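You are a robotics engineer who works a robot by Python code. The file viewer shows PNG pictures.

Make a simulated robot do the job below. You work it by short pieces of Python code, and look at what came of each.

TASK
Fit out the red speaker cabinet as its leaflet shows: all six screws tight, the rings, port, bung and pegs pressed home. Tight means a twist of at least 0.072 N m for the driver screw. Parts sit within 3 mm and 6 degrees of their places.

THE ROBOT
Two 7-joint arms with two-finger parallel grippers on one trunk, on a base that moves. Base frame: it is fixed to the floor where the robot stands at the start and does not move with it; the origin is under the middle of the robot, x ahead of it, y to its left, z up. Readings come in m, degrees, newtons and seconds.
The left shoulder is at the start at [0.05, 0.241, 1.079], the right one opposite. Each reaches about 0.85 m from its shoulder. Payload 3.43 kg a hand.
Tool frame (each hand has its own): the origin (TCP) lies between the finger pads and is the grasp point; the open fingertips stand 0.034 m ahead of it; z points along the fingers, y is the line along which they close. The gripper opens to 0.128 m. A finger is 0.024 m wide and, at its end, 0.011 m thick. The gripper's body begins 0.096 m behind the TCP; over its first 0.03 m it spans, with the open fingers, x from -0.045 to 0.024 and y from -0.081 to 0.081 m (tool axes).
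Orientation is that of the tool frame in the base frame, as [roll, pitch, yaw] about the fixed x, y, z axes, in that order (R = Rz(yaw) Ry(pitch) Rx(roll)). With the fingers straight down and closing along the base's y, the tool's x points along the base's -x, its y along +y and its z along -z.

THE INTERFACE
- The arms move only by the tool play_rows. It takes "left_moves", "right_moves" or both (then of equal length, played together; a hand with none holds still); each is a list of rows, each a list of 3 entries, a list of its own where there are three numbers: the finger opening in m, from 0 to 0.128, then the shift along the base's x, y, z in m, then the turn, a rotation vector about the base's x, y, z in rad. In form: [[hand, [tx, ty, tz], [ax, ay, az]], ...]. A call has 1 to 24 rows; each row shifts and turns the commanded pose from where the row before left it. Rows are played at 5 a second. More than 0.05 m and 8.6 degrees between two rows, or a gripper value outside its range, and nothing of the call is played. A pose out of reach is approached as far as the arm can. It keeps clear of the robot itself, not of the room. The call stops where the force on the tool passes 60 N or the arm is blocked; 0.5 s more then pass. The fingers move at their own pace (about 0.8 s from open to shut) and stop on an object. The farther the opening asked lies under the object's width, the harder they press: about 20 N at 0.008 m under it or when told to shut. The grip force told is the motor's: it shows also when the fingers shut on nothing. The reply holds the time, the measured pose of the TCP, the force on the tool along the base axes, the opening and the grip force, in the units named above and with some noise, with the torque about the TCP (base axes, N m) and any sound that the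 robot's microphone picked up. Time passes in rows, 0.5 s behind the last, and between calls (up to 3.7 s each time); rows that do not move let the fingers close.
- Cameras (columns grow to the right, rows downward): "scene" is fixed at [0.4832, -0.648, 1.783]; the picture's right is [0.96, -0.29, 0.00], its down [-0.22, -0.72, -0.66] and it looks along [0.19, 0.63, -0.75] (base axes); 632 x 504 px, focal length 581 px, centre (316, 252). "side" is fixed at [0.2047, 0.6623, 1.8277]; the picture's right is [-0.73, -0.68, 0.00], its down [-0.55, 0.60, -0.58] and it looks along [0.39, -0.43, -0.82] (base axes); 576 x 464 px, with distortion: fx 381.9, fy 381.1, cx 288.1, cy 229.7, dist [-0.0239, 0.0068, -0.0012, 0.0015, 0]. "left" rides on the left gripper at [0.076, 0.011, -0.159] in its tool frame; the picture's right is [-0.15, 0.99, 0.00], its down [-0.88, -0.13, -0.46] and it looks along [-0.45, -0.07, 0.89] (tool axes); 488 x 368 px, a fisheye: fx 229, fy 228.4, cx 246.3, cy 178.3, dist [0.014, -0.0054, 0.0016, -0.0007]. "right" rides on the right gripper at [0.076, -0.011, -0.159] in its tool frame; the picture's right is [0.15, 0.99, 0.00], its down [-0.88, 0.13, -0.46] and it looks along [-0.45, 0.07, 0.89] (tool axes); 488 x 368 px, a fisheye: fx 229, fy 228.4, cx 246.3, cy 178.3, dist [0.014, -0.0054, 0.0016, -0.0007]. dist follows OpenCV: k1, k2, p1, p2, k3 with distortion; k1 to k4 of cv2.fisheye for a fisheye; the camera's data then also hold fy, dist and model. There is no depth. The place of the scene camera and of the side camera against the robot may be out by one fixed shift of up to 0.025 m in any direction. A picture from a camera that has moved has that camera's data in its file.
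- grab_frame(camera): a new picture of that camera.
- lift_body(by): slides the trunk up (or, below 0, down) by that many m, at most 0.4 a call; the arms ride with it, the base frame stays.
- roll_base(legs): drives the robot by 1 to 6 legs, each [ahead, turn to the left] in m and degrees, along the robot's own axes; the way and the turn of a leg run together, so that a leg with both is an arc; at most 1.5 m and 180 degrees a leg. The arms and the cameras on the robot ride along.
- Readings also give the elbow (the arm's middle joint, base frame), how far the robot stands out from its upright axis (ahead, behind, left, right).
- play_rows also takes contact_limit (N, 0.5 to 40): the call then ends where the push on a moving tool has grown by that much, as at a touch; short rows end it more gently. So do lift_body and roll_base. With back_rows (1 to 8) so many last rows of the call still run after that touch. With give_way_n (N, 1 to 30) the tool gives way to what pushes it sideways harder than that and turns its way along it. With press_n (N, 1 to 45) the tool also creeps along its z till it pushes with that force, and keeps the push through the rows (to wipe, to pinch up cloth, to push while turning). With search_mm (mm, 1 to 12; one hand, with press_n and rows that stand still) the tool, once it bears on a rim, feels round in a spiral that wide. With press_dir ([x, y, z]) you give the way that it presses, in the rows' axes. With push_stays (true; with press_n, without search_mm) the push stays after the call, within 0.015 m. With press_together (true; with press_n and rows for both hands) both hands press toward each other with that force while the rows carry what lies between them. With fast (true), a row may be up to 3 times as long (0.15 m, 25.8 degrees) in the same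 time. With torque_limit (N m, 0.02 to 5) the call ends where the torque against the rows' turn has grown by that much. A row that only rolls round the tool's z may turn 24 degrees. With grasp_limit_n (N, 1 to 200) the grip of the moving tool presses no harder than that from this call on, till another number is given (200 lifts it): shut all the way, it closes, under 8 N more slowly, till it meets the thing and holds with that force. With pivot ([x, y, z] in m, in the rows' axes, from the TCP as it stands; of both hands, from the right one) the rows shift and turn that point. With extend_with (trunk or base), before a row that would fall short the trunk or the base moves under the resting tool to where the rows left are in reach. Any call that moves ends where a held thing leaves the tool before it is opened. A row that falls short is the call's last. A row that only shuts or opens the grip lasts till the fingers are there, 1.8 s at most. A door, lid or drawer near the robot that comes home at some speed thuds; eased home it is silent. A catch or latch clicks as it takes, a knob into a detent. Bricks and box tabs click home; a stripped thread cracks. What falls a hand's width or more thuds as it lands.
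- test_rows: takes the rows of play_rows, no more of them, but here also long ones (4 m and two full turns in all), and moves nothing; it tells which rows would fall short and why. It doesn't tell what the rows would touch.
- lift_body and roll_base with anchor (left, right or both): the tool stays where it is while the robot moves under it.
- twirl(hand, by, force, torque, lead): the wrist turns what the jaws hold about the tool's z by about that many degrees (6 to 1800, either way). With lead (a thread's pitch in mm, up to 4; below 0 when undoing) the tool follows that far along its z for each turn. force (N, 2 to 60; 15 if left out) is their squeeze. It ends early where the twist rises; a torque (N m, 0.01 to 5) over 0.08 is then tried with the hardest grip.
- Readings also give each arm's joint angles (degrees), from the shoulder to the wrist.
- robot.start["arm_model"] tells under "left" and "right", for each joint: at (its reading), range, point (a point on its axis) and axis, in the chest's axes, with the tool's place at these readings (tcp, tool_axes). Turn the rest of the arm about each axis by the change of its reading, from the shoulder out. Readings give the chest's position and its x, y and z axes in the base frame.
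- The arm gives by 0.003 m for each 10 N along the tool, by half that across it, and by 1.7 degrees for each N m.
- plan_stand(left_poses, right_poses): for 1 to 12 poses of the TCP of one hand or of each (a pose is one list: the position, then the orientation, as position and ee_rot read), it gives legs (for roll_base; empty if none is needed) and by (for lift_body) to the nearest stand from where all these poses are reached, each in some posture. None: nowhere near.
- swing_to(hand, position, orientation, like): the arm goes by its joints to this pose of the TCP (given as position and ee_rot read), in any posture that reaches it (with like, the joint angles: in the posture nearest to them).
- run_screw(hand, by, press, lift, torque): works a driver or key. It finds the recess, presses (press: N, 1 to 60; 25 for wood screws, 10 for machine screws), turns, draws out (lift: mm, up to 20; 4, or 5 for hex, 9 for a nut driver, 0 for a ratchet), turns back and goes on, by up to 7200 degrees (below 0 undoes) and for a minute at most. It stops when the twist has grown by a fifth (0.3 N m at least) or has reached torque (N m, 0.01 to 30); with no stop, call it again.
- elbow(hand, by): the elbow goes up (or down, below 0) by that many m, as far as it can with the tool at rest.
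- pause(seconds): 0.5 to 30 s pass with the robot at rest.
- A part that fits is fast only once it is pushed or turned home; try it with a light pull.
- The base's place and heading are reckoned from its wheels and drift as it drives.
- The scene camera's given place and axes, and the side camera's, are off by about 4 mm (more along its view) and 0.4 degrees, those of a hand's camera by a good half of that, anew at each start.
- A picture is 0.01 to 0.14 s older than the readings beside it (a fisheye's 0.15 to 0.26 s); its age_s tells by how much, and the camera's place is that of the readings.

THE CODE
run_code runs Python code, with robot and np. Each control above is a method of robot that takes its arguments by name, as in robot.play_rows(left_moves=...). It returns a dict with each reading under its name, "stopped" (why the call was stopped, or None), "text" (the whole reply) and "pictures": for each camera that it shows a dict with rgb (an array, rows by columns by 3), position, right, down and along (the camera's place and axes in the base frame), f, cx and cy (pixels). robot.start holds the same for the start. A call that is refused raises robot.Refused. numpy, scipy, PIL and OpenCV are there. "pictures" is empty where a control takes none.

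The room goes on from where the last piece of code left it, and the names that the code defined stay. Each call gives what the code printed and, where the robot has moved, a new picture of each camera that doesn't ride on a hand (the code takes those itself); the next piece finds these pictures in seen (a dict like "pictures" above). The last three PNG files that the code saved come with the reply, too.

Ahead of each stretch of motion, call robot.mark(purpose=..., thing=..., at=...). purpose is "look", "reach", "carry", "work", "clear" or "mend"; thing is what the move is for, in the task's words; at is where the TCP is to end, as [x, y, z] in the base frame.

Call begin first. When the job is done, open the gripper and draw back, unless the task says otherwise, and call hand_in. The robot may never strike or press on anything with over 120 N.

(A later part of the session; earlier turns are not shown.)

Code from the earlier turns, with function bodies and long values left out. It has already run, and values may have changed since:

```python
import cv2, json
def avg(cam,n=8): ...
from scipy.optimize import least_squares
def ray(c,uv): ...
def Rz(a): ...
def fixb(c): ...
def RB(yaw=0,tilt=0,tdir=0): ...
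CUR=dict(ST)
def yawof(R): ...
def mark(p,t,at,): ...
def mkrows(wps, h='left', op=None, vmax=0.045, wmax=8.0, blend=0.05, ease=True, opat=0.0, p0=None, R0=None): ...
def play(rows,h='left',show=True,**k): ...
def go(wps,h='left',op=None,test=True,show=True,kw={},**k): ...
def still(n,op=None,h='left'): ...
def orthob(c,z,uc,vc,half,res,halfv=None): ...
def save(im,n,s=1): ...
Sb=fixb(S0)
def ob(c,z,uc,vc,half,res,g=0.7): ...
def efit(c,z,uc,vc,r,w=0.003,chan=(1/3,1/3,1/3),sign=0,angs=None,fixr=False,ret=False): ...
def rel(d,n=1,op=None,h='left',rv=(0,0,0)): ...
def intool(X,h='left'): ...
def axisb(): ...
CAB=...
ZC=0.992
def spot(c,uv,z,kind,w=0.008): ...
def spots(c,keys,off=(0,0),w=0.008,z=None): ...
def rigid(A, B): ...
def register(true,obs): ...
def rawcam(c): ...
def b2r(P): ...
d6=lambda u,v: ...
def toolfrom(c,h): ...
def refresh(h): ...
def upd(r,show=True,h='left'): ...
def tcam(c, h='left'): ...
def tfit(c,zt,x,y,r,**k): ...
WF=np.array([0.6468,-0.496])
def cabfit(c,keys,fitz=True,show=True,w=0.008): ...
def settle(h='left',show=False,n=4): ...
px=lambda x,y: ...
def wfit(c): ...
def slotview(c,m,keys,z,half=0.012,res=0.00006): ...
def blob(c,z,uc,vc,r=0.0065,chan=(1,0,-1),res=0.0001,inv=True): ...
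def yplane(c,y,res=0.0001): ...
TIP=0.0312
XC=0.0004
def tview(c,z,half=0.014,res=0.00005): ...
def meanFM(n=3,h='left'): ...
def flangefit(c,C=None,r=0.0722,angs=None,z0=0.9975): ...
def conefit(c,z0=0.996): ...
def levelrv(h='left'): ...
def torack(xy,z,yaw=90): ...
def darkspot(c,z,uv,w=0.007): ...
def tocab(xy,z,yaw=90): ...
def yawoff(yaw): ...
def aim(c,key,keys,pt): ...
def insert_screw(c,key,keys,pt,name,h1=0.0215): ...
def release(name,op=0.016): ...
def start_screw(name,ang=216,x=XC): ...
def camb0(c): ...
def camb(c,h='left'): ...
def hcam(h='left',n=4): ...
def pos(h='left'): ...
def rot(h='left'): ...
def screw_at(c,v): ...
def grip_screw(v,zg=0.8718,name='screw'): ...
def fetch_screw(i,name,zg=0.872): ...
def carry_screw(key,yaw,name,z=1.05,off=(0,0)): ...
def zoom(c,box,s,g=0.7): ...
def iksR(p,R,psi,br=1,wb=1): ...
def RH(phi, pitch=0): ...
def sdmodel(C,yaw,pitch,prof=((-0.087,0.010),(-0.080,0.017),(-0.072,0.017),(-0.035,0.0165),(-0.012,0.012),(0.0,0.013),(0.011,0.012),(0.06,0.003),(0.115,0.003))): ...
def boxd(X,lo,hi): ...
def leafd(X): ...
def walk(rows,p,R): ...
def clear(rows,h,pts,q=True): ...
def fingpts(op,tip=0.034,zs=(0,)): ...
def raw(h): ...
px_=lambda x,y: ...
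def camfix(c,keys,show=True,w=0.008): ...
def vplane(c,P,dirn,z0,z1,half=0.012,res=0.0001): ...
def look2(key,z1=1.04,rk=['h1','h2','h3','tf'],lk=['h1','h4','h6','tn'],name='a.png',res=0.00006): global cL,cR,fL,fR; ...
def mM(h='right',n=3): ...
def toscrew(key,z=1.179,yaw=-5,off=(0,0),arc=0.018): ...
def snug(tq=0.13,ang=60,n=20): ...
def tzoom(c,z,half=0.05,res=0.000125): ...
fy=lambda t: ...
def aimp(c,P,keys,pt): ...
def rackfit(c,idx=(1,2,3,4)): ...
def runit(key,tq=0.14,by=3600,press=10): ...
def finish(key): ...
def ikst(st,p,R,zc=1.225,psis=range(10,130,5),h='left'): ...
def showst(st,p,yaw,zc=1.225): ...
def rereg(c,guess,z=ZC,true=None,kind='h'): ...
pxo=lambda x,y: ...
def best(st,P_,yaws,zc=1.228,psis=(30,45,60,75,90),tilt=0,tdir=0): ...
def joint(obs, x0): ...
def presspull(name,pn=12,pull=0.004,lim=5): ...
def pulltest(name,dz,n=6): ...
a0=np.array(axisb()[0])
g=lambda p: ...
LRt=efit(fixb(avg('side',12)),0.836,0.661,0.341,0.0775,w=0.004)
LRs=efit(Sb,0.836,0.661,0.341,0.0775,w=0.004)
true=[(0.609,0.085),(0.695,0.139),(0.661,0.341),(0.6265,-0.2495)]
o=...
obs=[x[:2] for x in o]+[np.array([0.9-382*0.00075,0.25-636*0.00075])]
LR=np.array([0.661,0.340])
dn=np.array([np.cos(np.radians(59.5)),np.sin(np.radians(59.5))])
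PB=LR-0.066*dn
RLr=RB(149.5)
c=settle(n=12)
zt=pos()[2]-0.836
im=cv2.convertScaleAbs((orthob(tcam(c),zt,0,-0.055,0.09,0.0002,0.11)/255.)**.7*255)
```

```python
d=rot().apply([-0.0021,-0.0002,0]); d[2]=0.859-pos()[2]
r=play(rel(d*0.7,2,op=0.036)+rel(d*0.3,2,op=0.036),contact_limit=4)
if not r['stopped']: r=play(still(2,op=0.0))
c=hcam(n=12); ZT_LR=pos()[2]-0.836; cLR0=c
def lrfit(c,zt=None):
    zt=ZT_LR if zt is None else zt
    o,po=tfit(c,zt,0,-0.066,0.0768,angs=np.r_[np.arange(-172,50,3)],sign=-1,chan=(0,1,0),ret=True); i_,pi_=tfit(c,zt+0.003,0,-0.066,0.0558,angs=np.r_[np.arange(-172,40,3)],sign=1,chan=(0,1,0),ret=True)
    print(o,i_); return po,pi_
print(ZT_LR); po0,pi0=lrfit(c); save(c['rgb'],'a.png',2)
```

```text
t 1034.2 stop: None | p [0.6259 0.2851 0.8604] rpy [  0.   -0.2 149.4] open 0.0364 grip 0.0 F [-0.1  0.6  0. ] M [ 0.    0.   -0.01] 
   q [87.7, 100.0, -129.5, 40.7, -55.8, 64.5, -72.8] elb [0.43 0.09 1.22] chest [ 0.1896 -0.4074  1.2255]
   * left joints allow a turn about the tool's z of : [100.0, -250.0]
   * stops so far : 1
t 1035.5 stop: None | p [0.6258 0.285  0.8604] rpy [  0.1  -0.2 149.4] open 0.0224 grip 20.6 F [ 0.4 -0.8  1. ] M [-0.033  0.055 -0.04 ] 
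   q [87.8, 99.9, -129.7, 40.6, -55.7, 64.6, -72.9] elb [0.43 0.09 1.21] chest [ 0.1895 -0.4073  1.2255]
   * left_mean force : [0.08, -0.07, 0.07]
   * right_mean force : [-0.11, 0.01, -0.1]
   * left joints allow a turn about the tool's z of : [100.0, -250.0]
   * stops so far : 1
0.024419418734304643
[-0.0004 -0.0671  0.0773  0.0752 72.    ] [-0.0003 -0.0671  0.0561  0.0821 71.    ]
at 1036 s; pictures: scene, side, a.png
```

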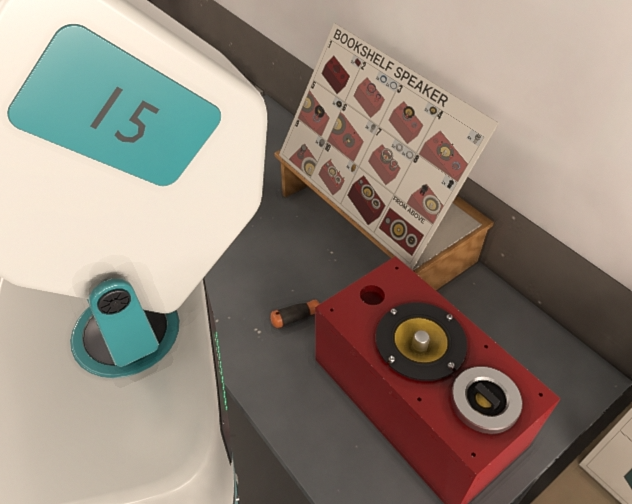

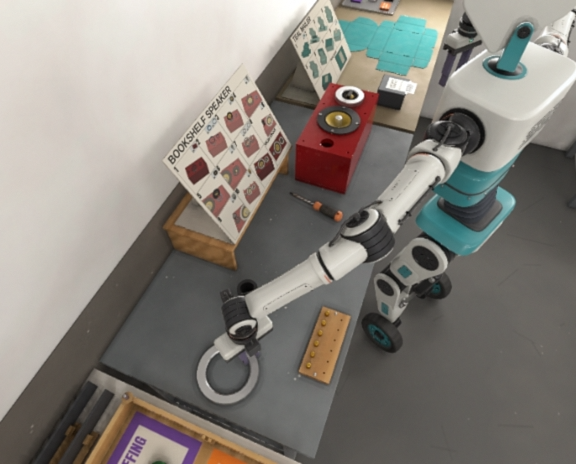

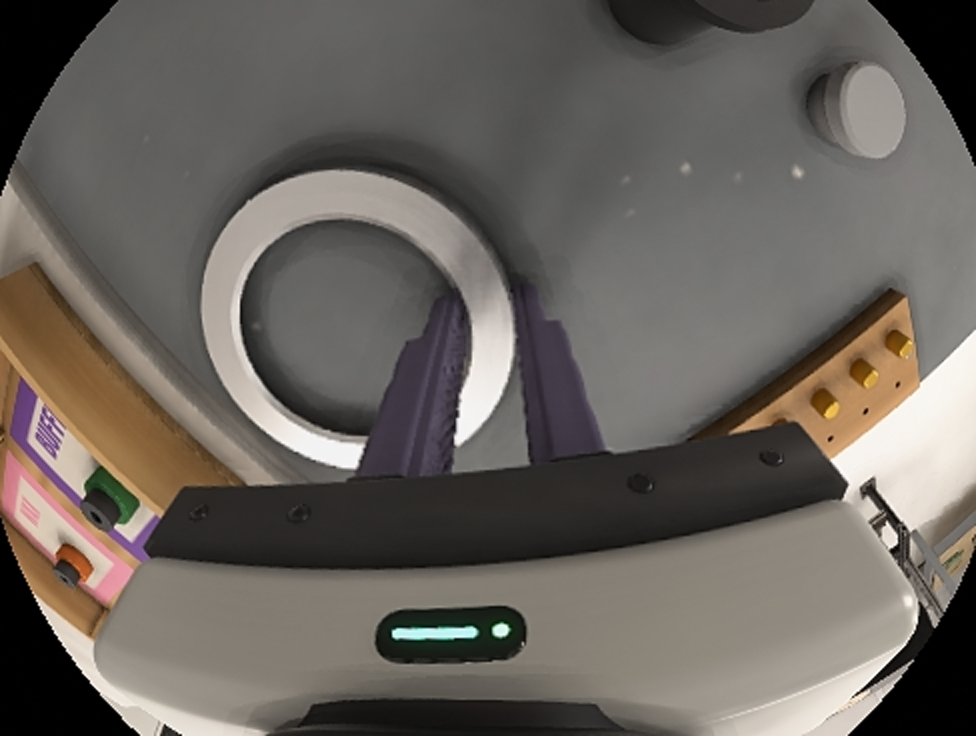

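```python
ZT_LR=0.0232
mark('carry','large trim ring',(0.58,-0.496,1.04))
r=go([(pos()+[-0.003,-0.005,0.025],None)],vmax=0.01)
c=settle(n=12); po1,pi1=lrfit(c); lrfit(cLR0); print(CUR['left_mean force'])
def ringpose(c,po,pi_,r0=0.0768,r1=0.0558):
    T=tcam(c)
    def fn(x):
        n=np.array([x[3],x[4],1.]); n/=np.linalg.norm(n); out=[]
        for pp,r_,dz in((po,r0,0),(pi_,r1,0.003)):
            dd=ray(T,pp); C=x[:3]+n*dz; t=((C-T['position'])@n)/(dd@n); X=T['position']+dd*t[:,None]; out.append(np.linalg.norm(X-C,axis=1)-r_)
        return np.concatenate(out)*1000
    s=least_squares(fn,[0,-0.066,ZT_LR,0,0],loss='cauchy',f_scale=0.2,x_scale=[.001,.001,.001,.01,.01]); print('ring',np.round(s.x[:3],4),'tilt',np.round(np.degrees(s.x[3:]),2),np.median(np.abs(s.fun))); return s.x
ringpose(cLR0,po0,pi0); ringpose(c,po1,pi1); save(c['rgb'],'a.png',2)
```

```text
t 1036.8 stop: None | p [0.6233 0.2803 0.8842] rpy [  0.2  -0.2 149.5] open 0.0224 grip 20.2 F [ 0.4 -0.1 -1.8] M [-0.053  0.03   0.02 ] 
   q [82.9, 104.4, -116.0, 46.7, -65.0, 68.1, -68.4] elb [0.41 0.09 1.22] chest [ 0.1897 -0.4073  1.2255]
   * left joints allow a turn about the tool's z of : [100.0, -240.0]
   * stops so far : 1
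[ 0.     -0.0665  0.0768  0.0939 72.    ] [ 0.0001 -0.0665  0.0558  0.093  71.    ]
[ 0.0001 -0.0666  0.0768  0.0882 72.    ] [ 0.0002 -0.0666  0.0558  0.0947 71.    ]
[-0.2, 0.28, -1.7]
ring [ 0.0001 -0.0667  0.0235] tilt [-0.06 -0.21] 0.08331168760492003
ring [ 0.0001 -0.0667  0.0235] tilt [-0.12 -0.16] 0.08684212698541194
at 1037 s; pictures: scene, side, a.png
```

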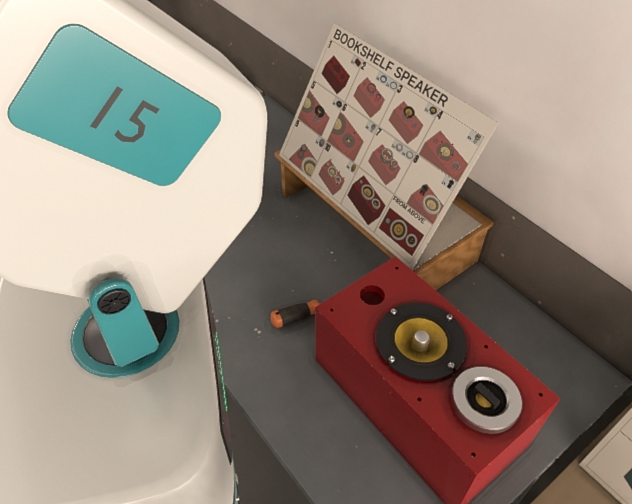

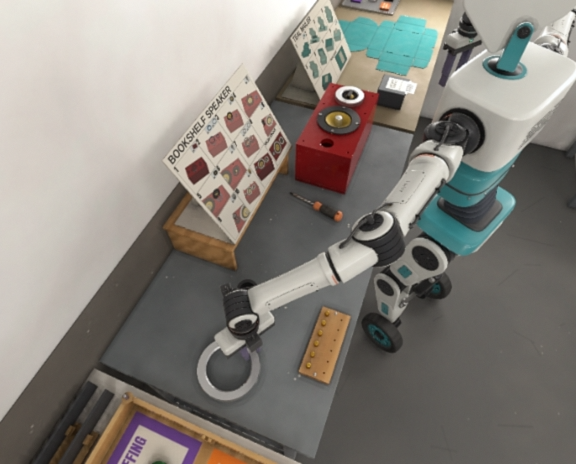

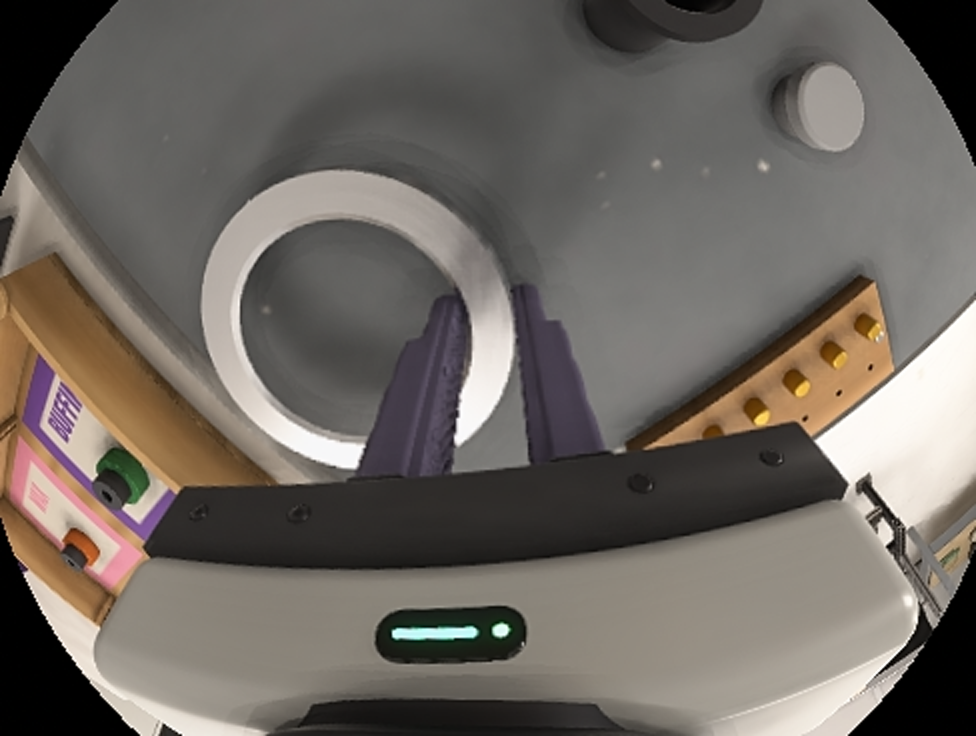

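```python
WFa=np.array([0.6465,-0.4965]); ptL=[0.0,-0.0665,0.037]; G=WFa-[0.0665,0]
wps=[((0.61,0.24,0.965),RB(146)),((0.595,0.0,1.045),RB(130)),((0.595,-0.25,1.085),RB(110)),((*G,1.08),RB(90)),((*G,1.05),RB(90))]
LRP=np.array([[0.078*np.cos(a),-0.0665+0.078*np.sin(a),0.037] for a in np.radians(np.arange(0,360,20))])
rows=mkrows(wps,blend=0.05,vmax=0.04); W=walk(rows,pos(),rot())
print(len(rows),min(leafd(p_+R_.apply(LRP)).min() for p_,R_ in W),min(boxd(p_+R_.apply(LRP),(0.665,0.11,0.8),(0.725,0.17,0.9)).min() for p_,R_ in W),[round(boxd(p_+R_.apply(LRP),(0.557,-0.695,0.8),(0.737,-0.342,ZC)).min(),3) for p_,R_ in W[10:]])
mark('carry','large trim ring',(*G,1.033))
r=go(wps,blend=0.05,vmax=0.04)
c=settle(n=12); save(c['rgb'],'a.png',2); ringpose(c,*lrfit(c))
```

```text
24 0.05642620079149968 0.04367112737598258 [np.float64(0.279), np.float64(0.239), np.float64(0.2), np.float64(0.161), np.float64(0.123), np.float64(0.089), np.float64(0.063), np.float64(0.055), np.float64(0.054), np.float64(0.054), np.float64(0.053), np.float64(0.052), np.float64(0.051), np.float64(0.033), np.float64(0.021)]
t 1042.6 stop: None | p [ 0.5802 -0.4971  1.0504] rpy [-0.1 -0.1 89.6] open 0.0224 grip 19.8 F [-0.6 -0.1 -1.5] M [0.012 0.06  0.01 ] 
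   q [91.6, 28.9, -81.3, 110.9, -85.3, 98.5, 17.3] elb [ 0.65 -0.21  1.24] chest [ 0.1908 -0.4061  1.2304]
   * left joints allow a turn about the tool's z of : [190.0, -150.0]
   * stops so far : 1
[ 0.0004 -0.0656  0.0773  0.2321 72.    ] [ 0.0003 -0.0665  0.0556  0.1069 71.    ]
ring [ 0.0001 -0.0662  0.0232] tilt [ 0.28 -0.17] 0.14064770094836948
at 1043 s; pictures: scene, side, a.png
```

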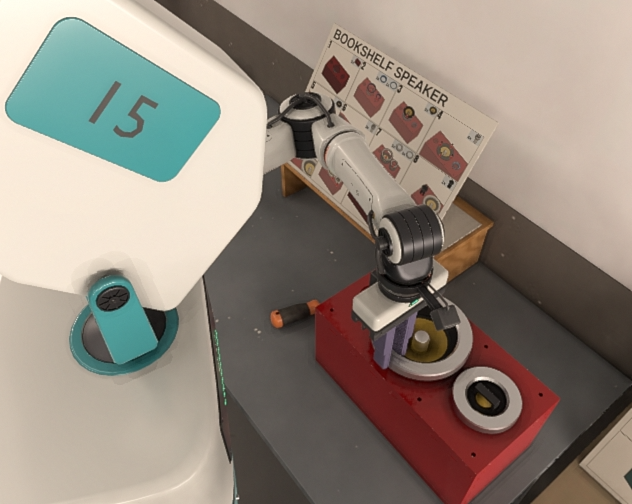

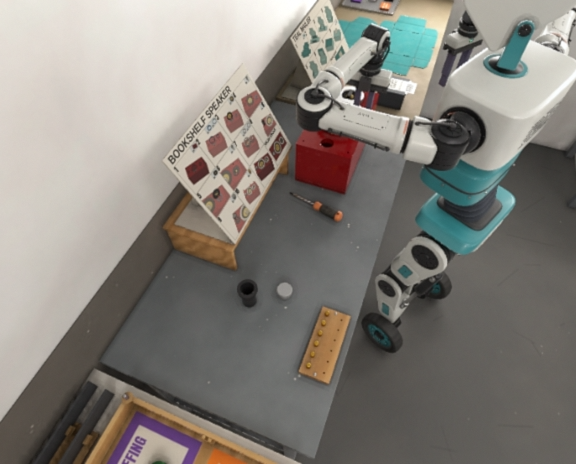

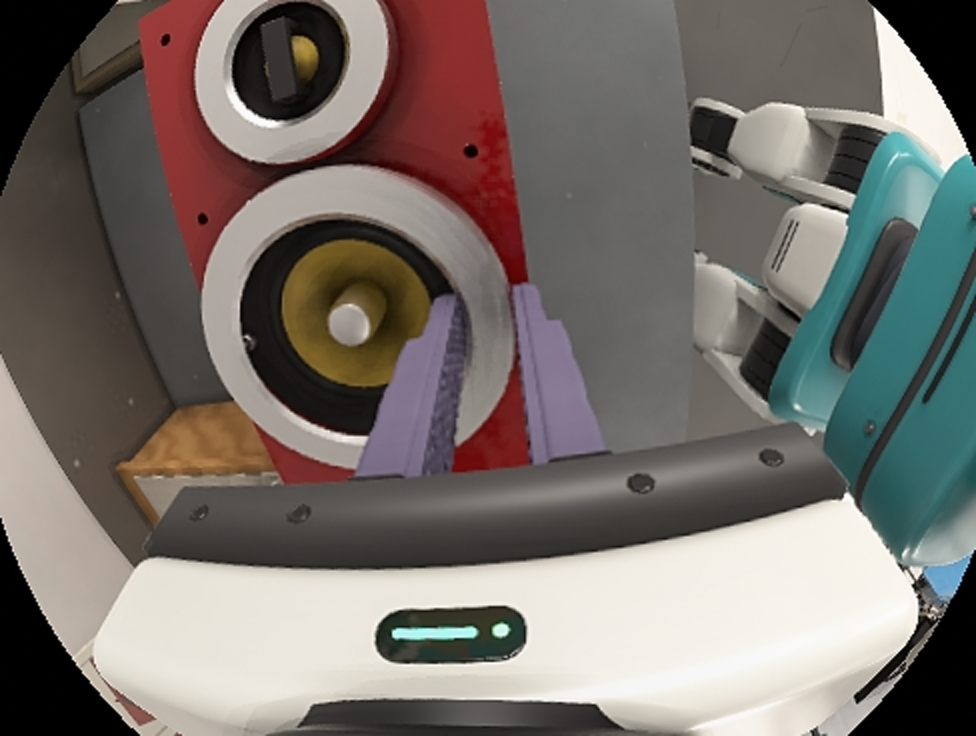

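```python
KL=['h3','h4','h6']; ptL=[0.0001,-0.0665,0.037]
d,h,q=aimp(c,WFa,KL,ptL); register([CAB[k] for k in KL],[spot(c,CAB[k],ZC,'h') for k in KL]) if np.hypot(*q[:2])>0.004 else None
c=hcam(n=8); d,h,q=aimp(c,WFa,KL,ptL)
r=play(rel((d[0],d[1],0.0095-h),3),show=False,contact_limit=3)
c=settle(n=12); d,h,q=aimp(c,WFa,KL,ptL); print(r['stopped'],yawof(rot()))
S=camfix(fixb(avg('scene',12)),['h2','h5','h6','h4']); zr=ZC+h+0.0135
print(efit(S,zr,*WFa,0.077,angs=np.r_[np.arange(-75,20,2)],chan=(0,1,0),sign=-1,w=0.004),efit(S,zr-0.003,*WFa,0.0558,angs=np.r_[np.arange(-150,-70,2),np.arange(-50,30,2)],chan=(0,1,0),sign=1,w=0.004))
save(ob(S,zr,*WFa,0.09,0.0002),'a.png')
```

```text
cab du,dv mm [ 4.28 -0.9 ] deg 0.04 dz 0.95 {'h3': [-0.04, -0.01], 'h4': [0.05, 0.07], 'h6': [-0.01, -0.07]}
aim [3.84 0.14] point over baffle 20.2 yaw err -89.63
reg 0.03534232759278276 [ 0.0044 -0.0014] res mm [[0.5, -0.2], [-0.3, -0.1], [-0.2, 0.2]] {'o': array([-0.0086,  0.0019,  0.    ]), 'th': np.float64(20.562567187910485)}
cab du,dv mm [-0.5   0.14] deg 0.014 dz 1.05 {'h3': [-0.05, -0.0], 'h4': [0.07, 0.08], 'h6': [-0.02, -0.09]}
aim [3.83 0.15] point over baffle 20.1 yaw err -89.62
cab du,dv mm [-1.94  0.37] deg 0.136 dz 0.76 {'h3': [-0.04, -0.01], 'h4': [0.06, 0.07], 'h6': [-0.01, -0.08]}
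aim [-1.13  0.01] point over baffle 9.6 yaw err -89.61
None [-0.3216  0.2305 89.7426]
cab du,dv mm [-1.54 -0.2 ] deg 0.412 dz 0.86 {'h2': [1.89, -0.25], 'h5': [0.23, 0.58], 'h6': [-0.25, -0.2], 'h4': [-0.49, 0.08]}
[ 0.6481 -0.4962  0.0778  0.1026 48.    ] [ 0.6486 -0.4965  0.0553  0.2414 70.    ]
at 1045 s; pictures: scene, side, a.png
```

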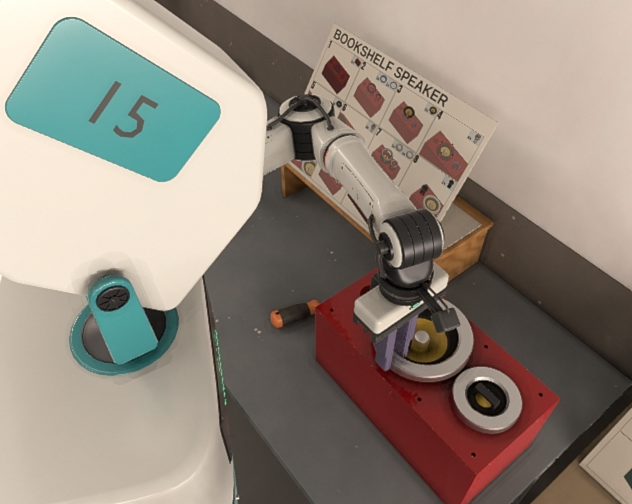

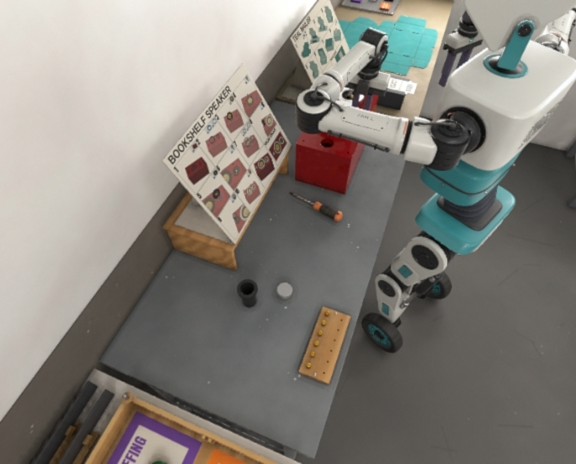

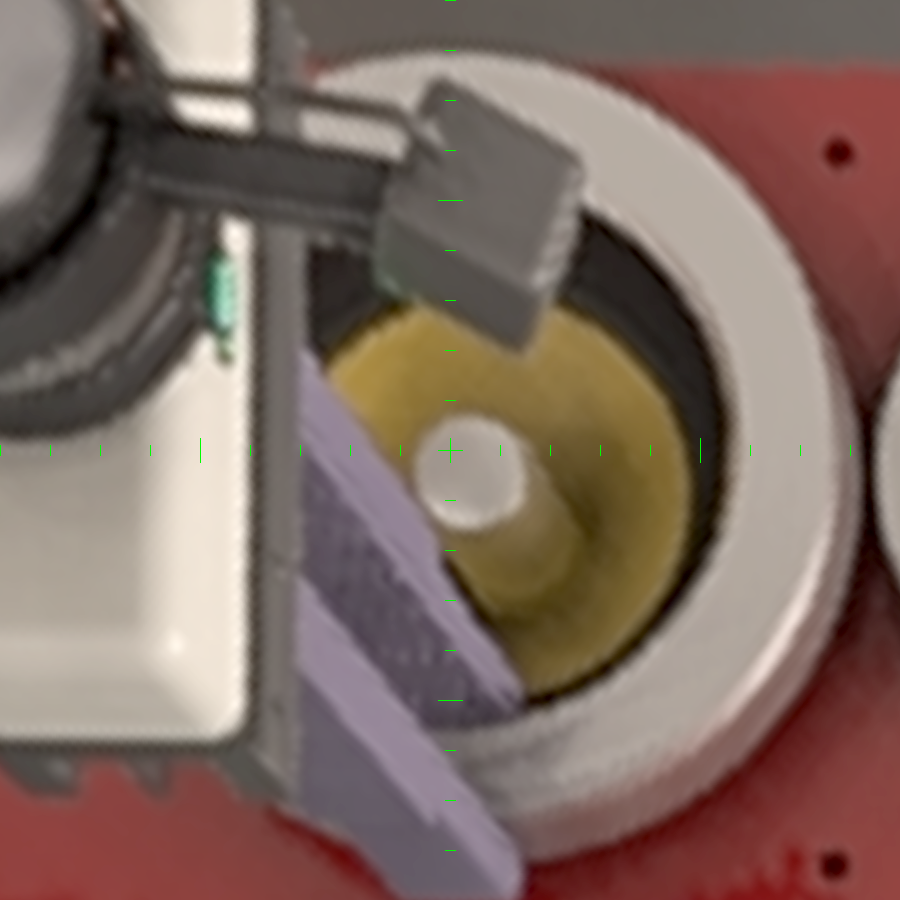

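```python
r=play(rel((d[0],d[1],-0.001),1,rv=levelrv()*0.7)+rel((0,0,-(h-0.001-0.0034)),6),contact_limit=2.5)
c=settle(n=12); d,h,q=aimp(c,WFa,KL,ptL); print(CUR['left_mean force'],CUR['left_moment']); ringpose(c,*lrfit(c))
```

```text
t 1046.5 stop: None | p [ 0.5786 -0.4973  1.0333] rpy [ 0.2 -0.  89.8] open 0.0224 grip 19.7 F [-0.1  0.3 -1.3] M [ 0.035  0.094 -0.01 ] 
   q [89.8, 29.2, -82.5, 110.6, -87.3, 97.0, 16.4] elb [ 0.64 -0.21  1.23] chest [ 0.1861 -0.4047  1.2304]
   * left joints allow a turn about the tool's z of : [180.0, -150.0]
   * stops so far : 1
cab du,dv mm [-0.55 -0.75] deg 0.128 dz 1.23 {'h3': [-0.05, -0.01], 'h4': [0.07, 0.09], 'h6': [-0.01, -0.09]}
aim [0.93 0.26] point over baffle 2.7 yaw err -89.66
[0.31, -0.14, -1.35] [-0.04, 0.03, 0.01]
[ 0.0003 -0.0659  0.0771  0.1981 71.    ] [ 0.0002 -0.0665  0.0555  0.1033 71.    ]
ring [ 0.0001 -0.066   0.0232] tilt [ 0.3  -0.31] 0.13543080933590274
at 1047 s; pictures: scene, side
```

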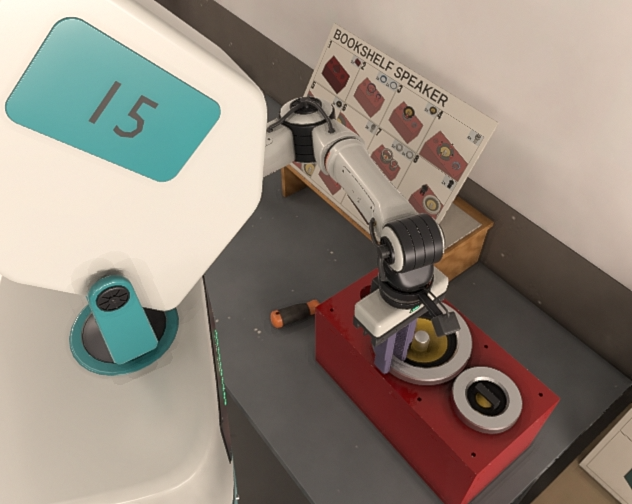

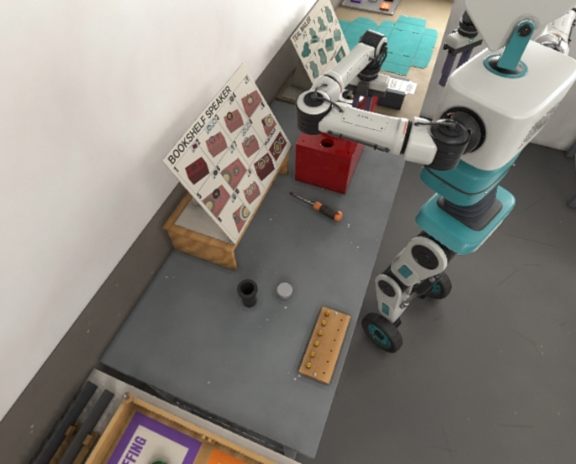

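```python
r=play(rel((0.0008,0.0003,0),1)+still(1)+still(2,op=0.028))
c=settle(n=12); f=camfix(c,KL); 
o,po=efit(f,ZC+0.0135,*WF,0.0768,angs=np.r_[np.arange(-125,80,3)],sign=-1,chan=(0,1,0),ret=True); i_,pi_=efit(f,ZC+0.0105,*WF,0.0558,angs=np.r_[np.arange(-125,80,3)],sign=1,chan=(0,1,0),ret=True); print(o,i_)
x=ringpose(c,*lrfit(c,0.026)); p_,R_=toolfrom(f,'left'); print(p_+R_.apply(x[:3])-[0,0,ZC])
```

```text
t 1048.6 stop: None | p [ 0.5779 -0.4952  1.033 ] rpy [ 0.3 -0.1 89.8] open 0.0278 grip 0.0 F [-0.2 -0.2 -0.3] M [0.016 0.015 0.01 ] 
   q [89.8, 29.3, -82.5, 110.6, -87.4, 97.1, 16.3] elb [ 0.64 -0.21  1.23] chest [ 0.186  -0.4047  1.2304]
   * left_mean force : [0.32, 0.31, -0.33]
   * right_mean force : [0.09, 0.13, 0.11]
   * left joints allow a turn about the tool's z of : [180.0, -150.0]
   * stops so far : 1
cab du,dv mm [-2.35  0.56] deg 0.029 dz 0.43 {'h3': [-0.04, -0.0], 'h4': [0.08, 0.07], 'h6': [-0.03, -0.09]}
[ 0.6478 -0.4944  0.0781  0.1462 68.    ] [ 0.6482 -0.4945  0.0564  0.1025 69.    ]
[-0.001  -0.0679  0.0775  0.1599 68.    ] [-0.0012 -0.0679  0.0561  0.1443 71.    ]
ring [-0.0005 -0.0665  0.0243] tilt [ 0.35 -0.58] 0.1288150317531392
[ 0.6468 -0.4955  0.016 ]
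at 1049 s; pictures: scene, side
```

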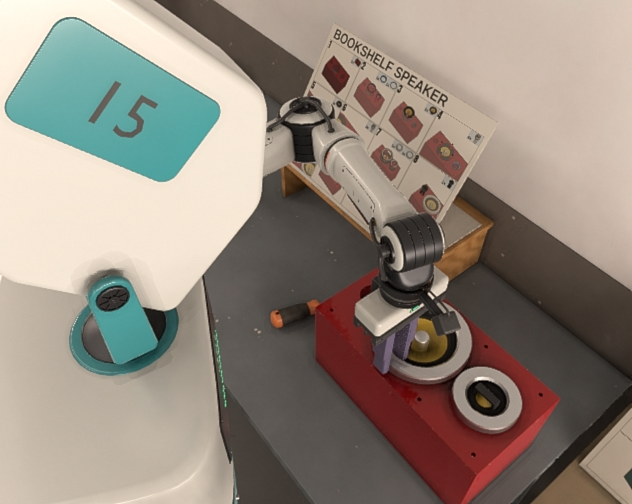

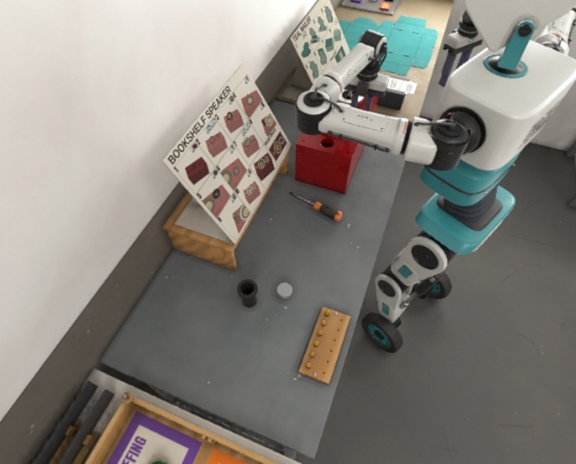

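```python
p=pos(); m_,q,_=cabfit(c,KL,show=False); C=m_(WF)
mark('work','large trim ring',(*C,1.037))
r=go([((p[0],p[1],1.055),None),((C[0],C[1],1.056),RB(90)),((C[0],C[1],1.046),RB(90))],op=0.123,opat=0.9,blend=0.01,vmax=0.02)
c=settle(n=8); d,h,q=aimp(c,WF,['h3','h4'],[0,0,TIP]); save(c['rgb'],'a.png',2)
```

```text
t 1050.9 stop: None | p [ 0.6453 -0.4961  1.0456] rpy [-0.4 -0.  90.3] open 0.1227 grip 0.0 F [-0.9  0.1 -0.6] M [0.013 0.006 0.02 ] 
   q [90.9, 30.5, -81.8, 99.3, -88.2, 98.6, 4.4] elb [ 0.64 -0.2   1.24] chest [ 0.1861 -0.4048  1.2304]
   * left joints allow a turn about the tool's z of : [170.0, -170.0]
   * stops so far : 1
cab du,dv mm [-0.67 -0.43] deg 0.016 dz 0.46 {'h3': [-0.0, 0.0], 'h4': [0.0, 0.0]}
aim [ 0.88 -0.39] point over baffle 22.1 yaw err -90.23
at 1051 s; pictures: scene, side, a.png
```

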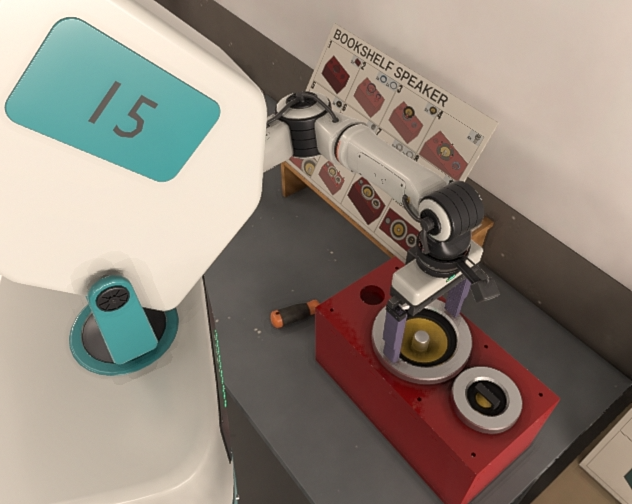

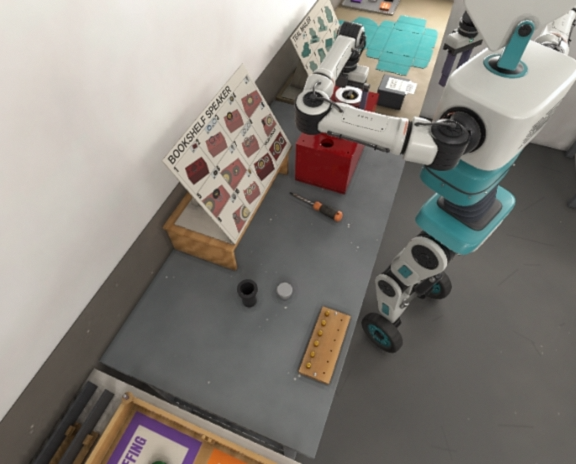

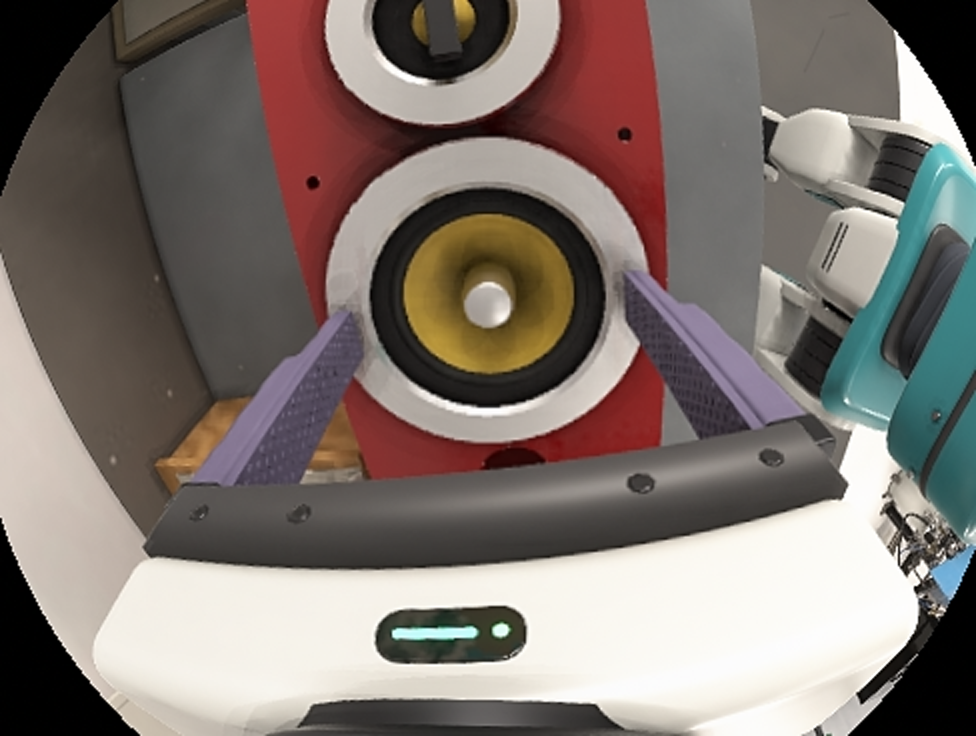

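```python
f=camfix(c,['h3','h4'],show=False); print('before',efit(f,ZC+0.0105,*WF,0.0558,sign=1,chan=(0,1,0)))
r=play(rel((d[0],d[1],-0.003),1,rv=levelrv()*0.7)+rel((0,0,-0.008),8),contact_limit=3)
c=hcam(n=8); d,h,q=aimp(c,WF,['h3','h4'],[0,0,TIP])
r=play(still(6),press_n=14)
c=hcam(n=12); d,h,q=aimp(c,WF,['h3','h4'],[0,0,TIP]); f=camfix(c,['h3','h4'],show=False); print('after',efit(f,ZC+0.0105,*WF,0.0558,sign=1,chan=(0,1,0)))
```

```text
before [ 0.6469 -0.4946  0.0562  0.0981 90.    ]
t 1053.3 stop: stopped in row 7 (left hand): the force on the tool changed by as much as was asked; the commanded pose now lies on the row's line, as far along as the tool got | p [ 0.6451 -0.4967  1.0408] rpy [ 0.1  0.3 90.4] open 0.1227 grip 0.0 F [ 0.2 -0.4 -0.5] M [-0.006  0.013  0.03 ] 
   q [90.2, 30.8, -81.9, 99.4, -88.6, 97.8, 4.0] elb [ 0.64 -0.2   1.23] chest [ 0.186  -0.4047  1.2304]
   * left joints allow a turn about the tool's z of : [170.0, -170.0]
   * heard : snap
   * stops so far : 1
   * stopped in row 7 (left hand) : the force on the tool changed by as much as was asked; the commanded pose now lies on the row's line, as far along as the tool got
cab du,dv mm [-1.32 -0.75] deg 0.103 dz 1.29 {'h3': [-0.0, -0.0], 'h4': [0.0, 0.0]}
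aim [0.39 0.06] point over baffle 16.3 yaw err -90.28
t 1054.6 stop: None | p [ 0.6459 -0.4951  1.0388] rpy [ 0.   0.4 90.3] open 0.1228 grip 0.1 F [ 0.7  1.9 13. ] M [ 0.177  0.243 -0.05 ] 
   q [90.1, 30.7, -81.8, 99.0, -88.6, 97.8, 3.8] elb [ 0.64 -0.2   1.23] chest [ 0.1845 -0.405   1.2292]
   * left_mean force : [-0.04, 1.11, 12.78]
   * right_mean force : [-0.02, -0.08, 0.07]
   * left joints allow a turn about the tool's z of : [170.0, -160.0]
   * stops so far : 1
cab du,dv mm [-0.49  1.09] deg 0.137 dz -0.19 {'h3': [0.0, 0.0], 'h4': [0.0, 0.0]}
aim [0.38 0.38] point over baffle 15.8 yaw err -90.21
after [ 0.647  -0.4952  0.0559  0.0991 90.    ]
at 1055 s; pictures: scene, side
```

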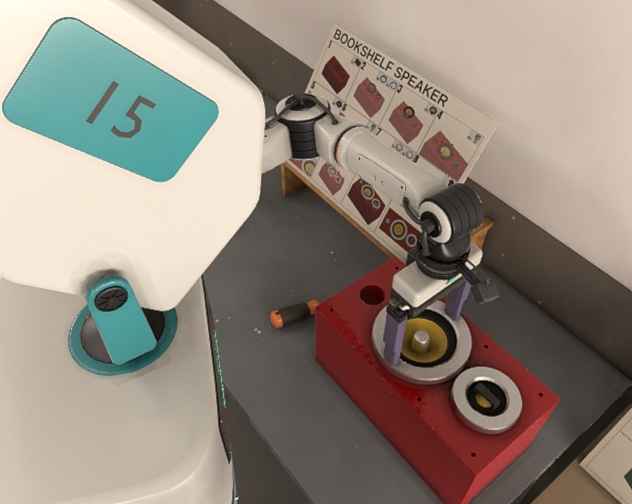

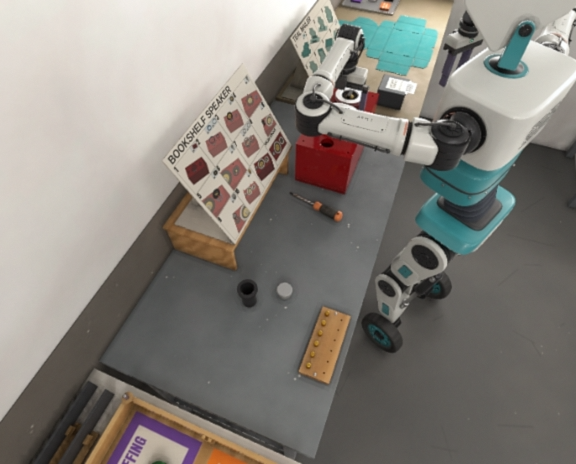

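```python
p=pos(); G=np.array([p[0]+d[0]-0.0665,p[1]+d[1]])
mark('reach','large trim ring',(*G,1.034))
r=go([((p[0],p[1],p[2]+0.016),None),((*G,p[2]+0.014),RB(90)),((*G,p[2]+0.008),RB(90))],op=0.036,opat=0.9,blend=0.008,vmax=0.02)
c=settle(n=8); d,h,q=aimp(c,np.array(WF)-[0.0663,0],KL,[XC,0,TIP])
r=play(rel((d[0],d[1],-0.003),1)+rel((0,0,-(h-0.003-0.010)),4),contact_limit=2.5)
c=hcam(n=8); d,h,q=aimp(c,np.array(WF)-[0.0663,0],KL,[XC,0,TIP])
```

```text
t 1056.1 stop: None | p [ 0.5799 -0.4954  1.0408] rpy [-0.1 -0.2 89.7] open 0.0359 grip 0.2 F [-0.3  0.2  0.7] M [-0.034  0.023  0.01 ] 
   q [90.2, 29.1, -81.4, 110.6, -86.9, 98.4, 16.6] elb [ 0.64 -0.2   1.23] chest [ 0.1841 -0.4049  1.2295]
   * left joints allow a turn about the tool's z of : [180.0, -150.0]
   * stops so far : 1
cab du,dv mm [-0.63  0.17] deg 0.038 dz 0.23 {'h3': [-0.02, -0.01], 'h4': [0.02, 0.06], 'h6': [0.01, -0.04]}
aim [-0.31 -0.04] point over baffle 17.6 yaw err -89.67
t 1057.9 stop: None | p [ 0.5798 -0.4962  1.0344] rpy [-0.1 -0.2 89.7] open 0.0359 grip 0.1 F [ 0.6  0.4 -0.3] M [0.   0.   0.02] 
   q [89.5, 29.1, -81.9, 110.6, -87.8, 97.7, 16.5] elb [ 0.64 -0.21  1.23] chest [ 0.184  -0.4048  1.2295]
   * left joints allow a turn about the tool's z of : [180.0, -150.0]
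   * stops so far : 1
cab du,dv mm [-0.78  0.17] deg -0.005 dz 0.12 {'h3': [-0.06, -0.02], 'h4': [0.07, 0.15], 'h6': [0.01, -0.13]}
aim [-0.12  0.66] point over baffle 11.1 yaw err -89.69
at 1058 s; pictures: scene, side
```

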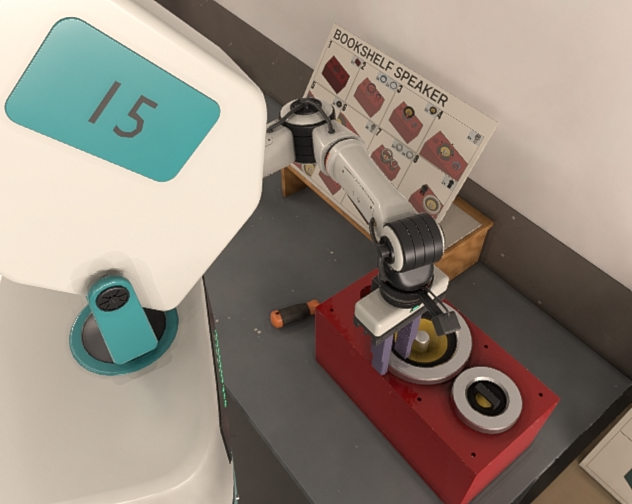

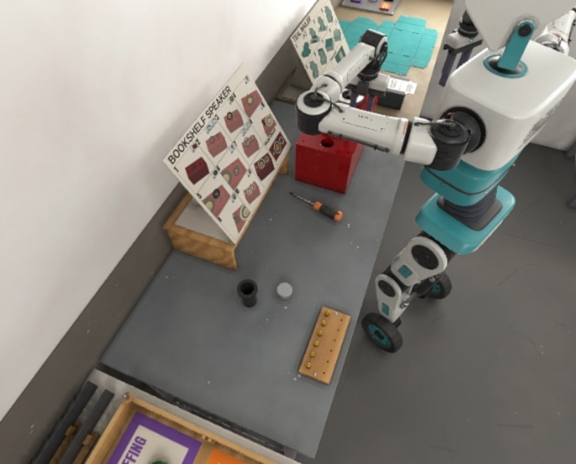

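```python
r=play(rel((0,0.0004,-0.0012),1)+still(2,op=0.0)); c=hcam(n=8); d,h,q=aimp(c,np.array(WF)-[0.0663,0],KL,[XC,0,TIP]); ringpose(c,*lrfit(c,0.026))
r=pulltest('large trim ring',0.0019,4); c=hcam(n=8); d,h,q=aimp(c,np.array(WF)-[0.0663,0],KL,[XC,0,TIP]); ringpose(c,*lrfit(c,0.026))
```

```text
t 1058.9 stop: None | p [ 0.579  -0.4961  1.0319] rpy [-0.2 -0.1 89.8] open 0.0226 grip 20.3 F [0.8 0.5 1.1] M [ 0.012 -0.026  0.03 ] 
   q [89.3, 29.2, -82.0, 110.7, -88.0, 97.6, 16.4] elb [ 0.64 -0.21  1.23] chest [ 0.184  -0.4048  1.2295]
   * left_mean force : [-0.25, 0.84, 0.82]
   * right_mean force : [0.17, 0.35, -0.1]
   * left joints allow a turn about the tool's z of : [180.0, -150.0]
   * stops so far : 1
cab du,dv mm [-2.2  -0.57] deg 0.165 dz 0.27 {'h3': [-0.03, 0.0], 'h4': [0.06, 0.04], 'h6': [-0.02, -0.06]}
aim [-0.83 -0.33] point over baffle 8.5 yaw err -89.6
[-0.0004 -0.0665  0.0768  0.1168 71.    ] [-0.0004 -0.0667  0.0556  0.099  71.    ]
ring [-0.0006 -0.0665  0.0261] tilt [ 0.2  -0.11] 0.12750669490245448
t 1060.5 stop: None | p [ 0.579  -0.4956  1.0343] rpy [-0.1  0.  89.7] open 0.0226 grip 20.0 F [-0.7 -0.7 -1. ] M [-0.013  0.08  -0.01 ] 
   q [89.5, 29.3, -81.8, 110.6, -87.7, 97.8, 16.3] elb [ 0.65 -0.21  1.23] chest [ 0.184  -0.4048  1.2296]
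   * left_mean force : [-0.08, -0.4, -3.61]
   * right_mean force : [0.26, -0.39, -0.11]
   * left joints allow a turn about the tool's z of : [180.0, -150.0]
   * heard : pop
   * stops so far : 1
pull F [-0.08, -0.4, -3.61]
cab du,dv mm [-2.21  0.14] deg 0.04 dz 1.88 {'h3': [-0.03, -0.03], 'h4': [0.01, 0.09], 'h6': [0.03, -0.06]}
aim [-0.73  0.05] point over baffle 9.2 yaw err -89.67
[-0.0005 -0.0666  0.0769  0.1453 69.    ] [-0.0005 -0.0667  0.0557  0.0968 71.    ]
ring [-0.0006 -0.0664  0.0259] tilt [ 0.24 -0.13] 0.12288624040253035
at 1061 s; pictures: scene, side
```

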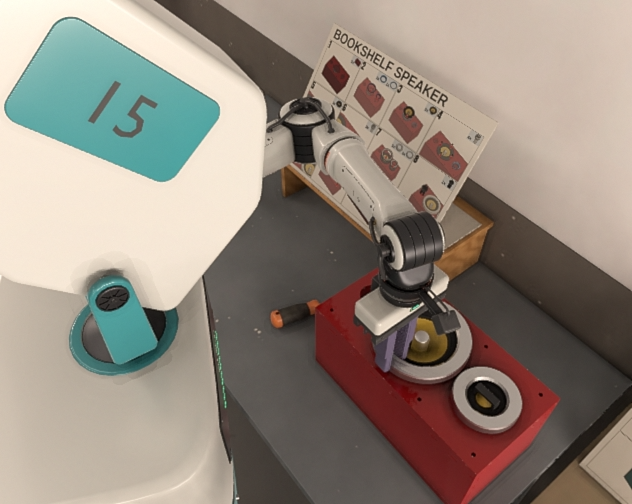

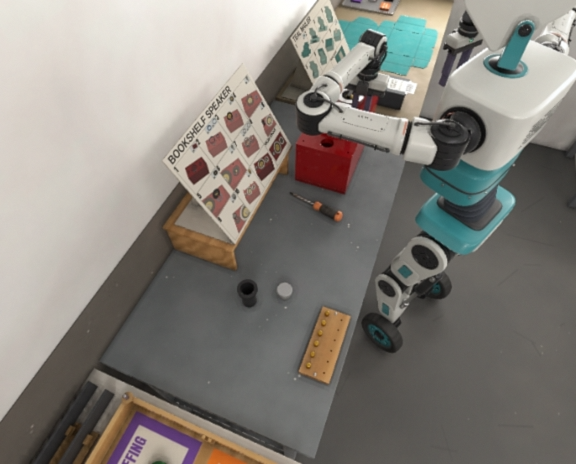

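```python
ptL2=[-0.0005,-0.0665,0.026+0.0135]
mark('mend','large trim ring',pos())
r=play(rel((0,0,0.014),4),show=False); 
c=settle(n=12); x=ringpose(c,*lrfit(c,0.026)); d,h,q=aimp(c,WF,KL,ptL2); print(CUR['left_mean force'])
```

```text
[-0.0005 -0.0656  0.0778  0.2475 73.    ] [-0.0005 -0.0668  0.0557  0.1005 71.    ]
ring [-0.0005 -0.0663  0.0255] tilt [ 0.18 -0.12] 0.14001278279923354
cab du,dv mm [-1.71  0.81] deg 0.114 dz 0.3 {'h3': [-0.03, -0.03], 'h4': [0.01, 0.09], 'h6': [0.03, -0.06]}
aim [-0.78 -0.47] point over baffle 16.6 yaw err -89.66
[-0.14, -0.01, -1.46]
at 1062 s; pictures: scene, side
```

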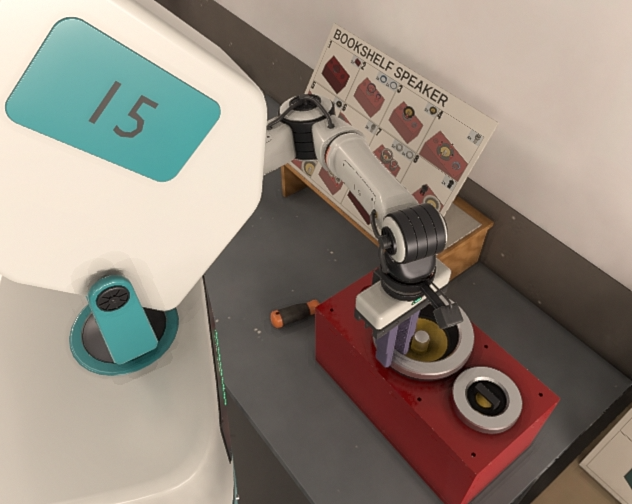

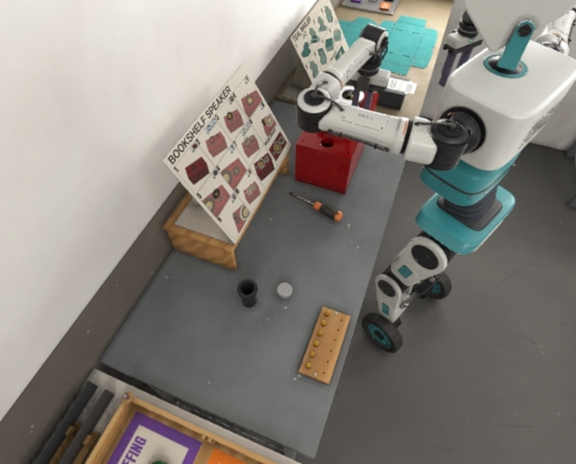

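```python
r=play(rel((-0.0004,-0.0002,-(h-0.007)),3,rv=levelrv()*0.7),show=False,contact_limit=3)
c=settle(n=8); d,h,q=aimp(c,WF,KL,ptL2)
r=play(rel((d[0]*.5,d[1]*.5,-0.001),1)+rel((0,0,-(h-0.001+0.002)),8),contact_limit=3.5)
c=settle(n=12); x=ringpose(c,*lrfit(c,0.026)); d,h,q=aimp(c,WF,KL,ptL2); print(CUR['left_mean force'])
```

```text
cab du,dv mm [-0.64  0.15] deg 0.108 dz 0.07 {'h3': [-0.04, -0.03], 'h4': [0.02, 0.12], 'h6': [0.04, -0.08]}
aim [-0.04 -0.71] point over baffle 5.8 yaw err -89.68
t 1065.9 stop: None | p [ 0.5792 -0.4961  1.0325] rpy [-0.2 -0.1 89.8] open 0.0226 grip 20.0 F [0.  0.3 1.1] M [ 0.027 -0.042  0.01 ] 
   q [89.3, 29.2, -81.9, 110.7, -88.0, 97.7, 16.6] elb [ 0.64 -0.2   1.23] chest [ 0.1839 -0.4048  1.2295]
   * left joints allow a turn about the tool's z of : [180.0, -150.0]
   * stops so far : 1
[-0.0005 -0.0666  0.0769  0.144  67.    ] [-0.0005 -0.0668  0.0557  0.098  71.    ]
ring [-0.0005 -0.0665  0.0259] tilt [ 0.13 -0.23] 0.1288052531650541
cab du,dv mm [-1.34 -0.12] deg 0.144 dz 0.04 {'h3': [-0.03, -0.02], 'h4': [0.02, 0.09], 'h6': [0.02, -0.07]}
aim [-0.61 -0.31] point over baffle 1.1 yaw err -89.69
[-0.31, 0.32, 2.19]
at 1066 s; pictures: scene, side
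```

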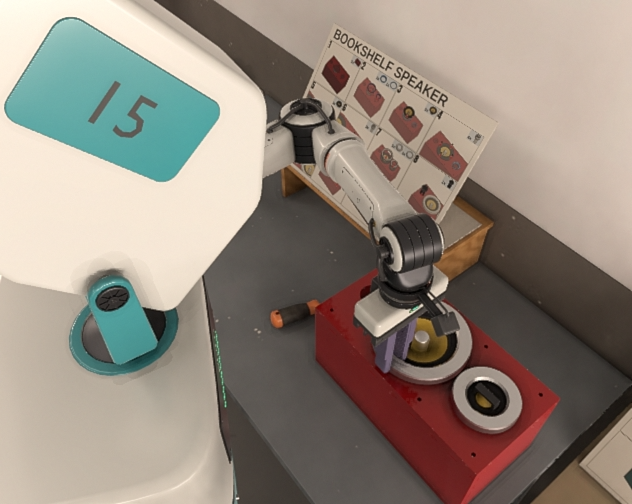

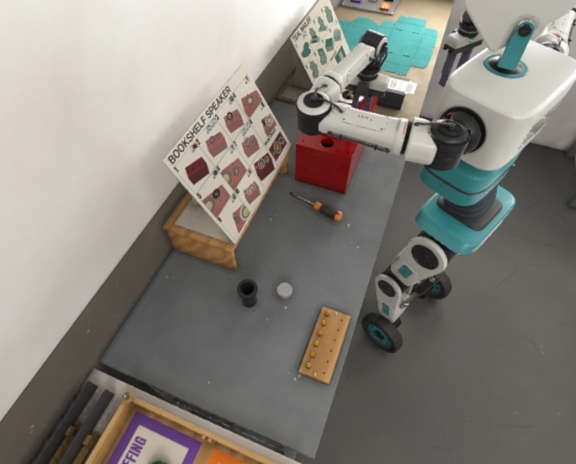

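```python
mark('work','large trim ring',pos())
r=play(still(5),press_n=7); print(r.get('heard'))
c=hcam(n=12); x=ringpose(c,*lrfit(c,0.026)); d,h,q=aimp(c,WF,KL,ptL2)
```

```text
t 1067.7 stop: None | p [ 0.5792 -0.4956  1.0338] rpy [-0.2 -0.2 89.8] open 0.0226 grip 19.7 F [0.6 2.  5.7] M [ 0.025 -0.02   0.01 ] 
   q [89.2, 29.2, -81.9, 110.7, -88.1, 97.7, 16.5] elb [ 0.64 -0.2   1.23] chest [ 0.1839 -0.4045  1.2295]
   * left_mean force : [0.51, 2.02, 5.17]
   * right_mean force : [0.21, 0.04, 0.27]
   * left joints allow a turn about the tool's z of : [180.0, -150.0]
   * heard : snap
   * stops so far : 1
snap
[-0.0002 -0.0666  0.0766  0.1013 69.    ] [-0.0003 -0.0666  0.0556  0.1006 71.    ]
ring [-0.0005 -0.0665  0.0262] tilt [ 0.27 -0.03] 0.12269975273284175
cab du,dv mm [-1.68  0.04] deg 0.049 dz 1.64 {'h3': [-0.04, 0.02], 'h4': [0.14, 0.04], 'h6': [-0.08, -0.09]}
aim [-0.74 -0.79] point over baffle 0.9 yaw err -89.75
at 1068 s; pictures: scene, side
```

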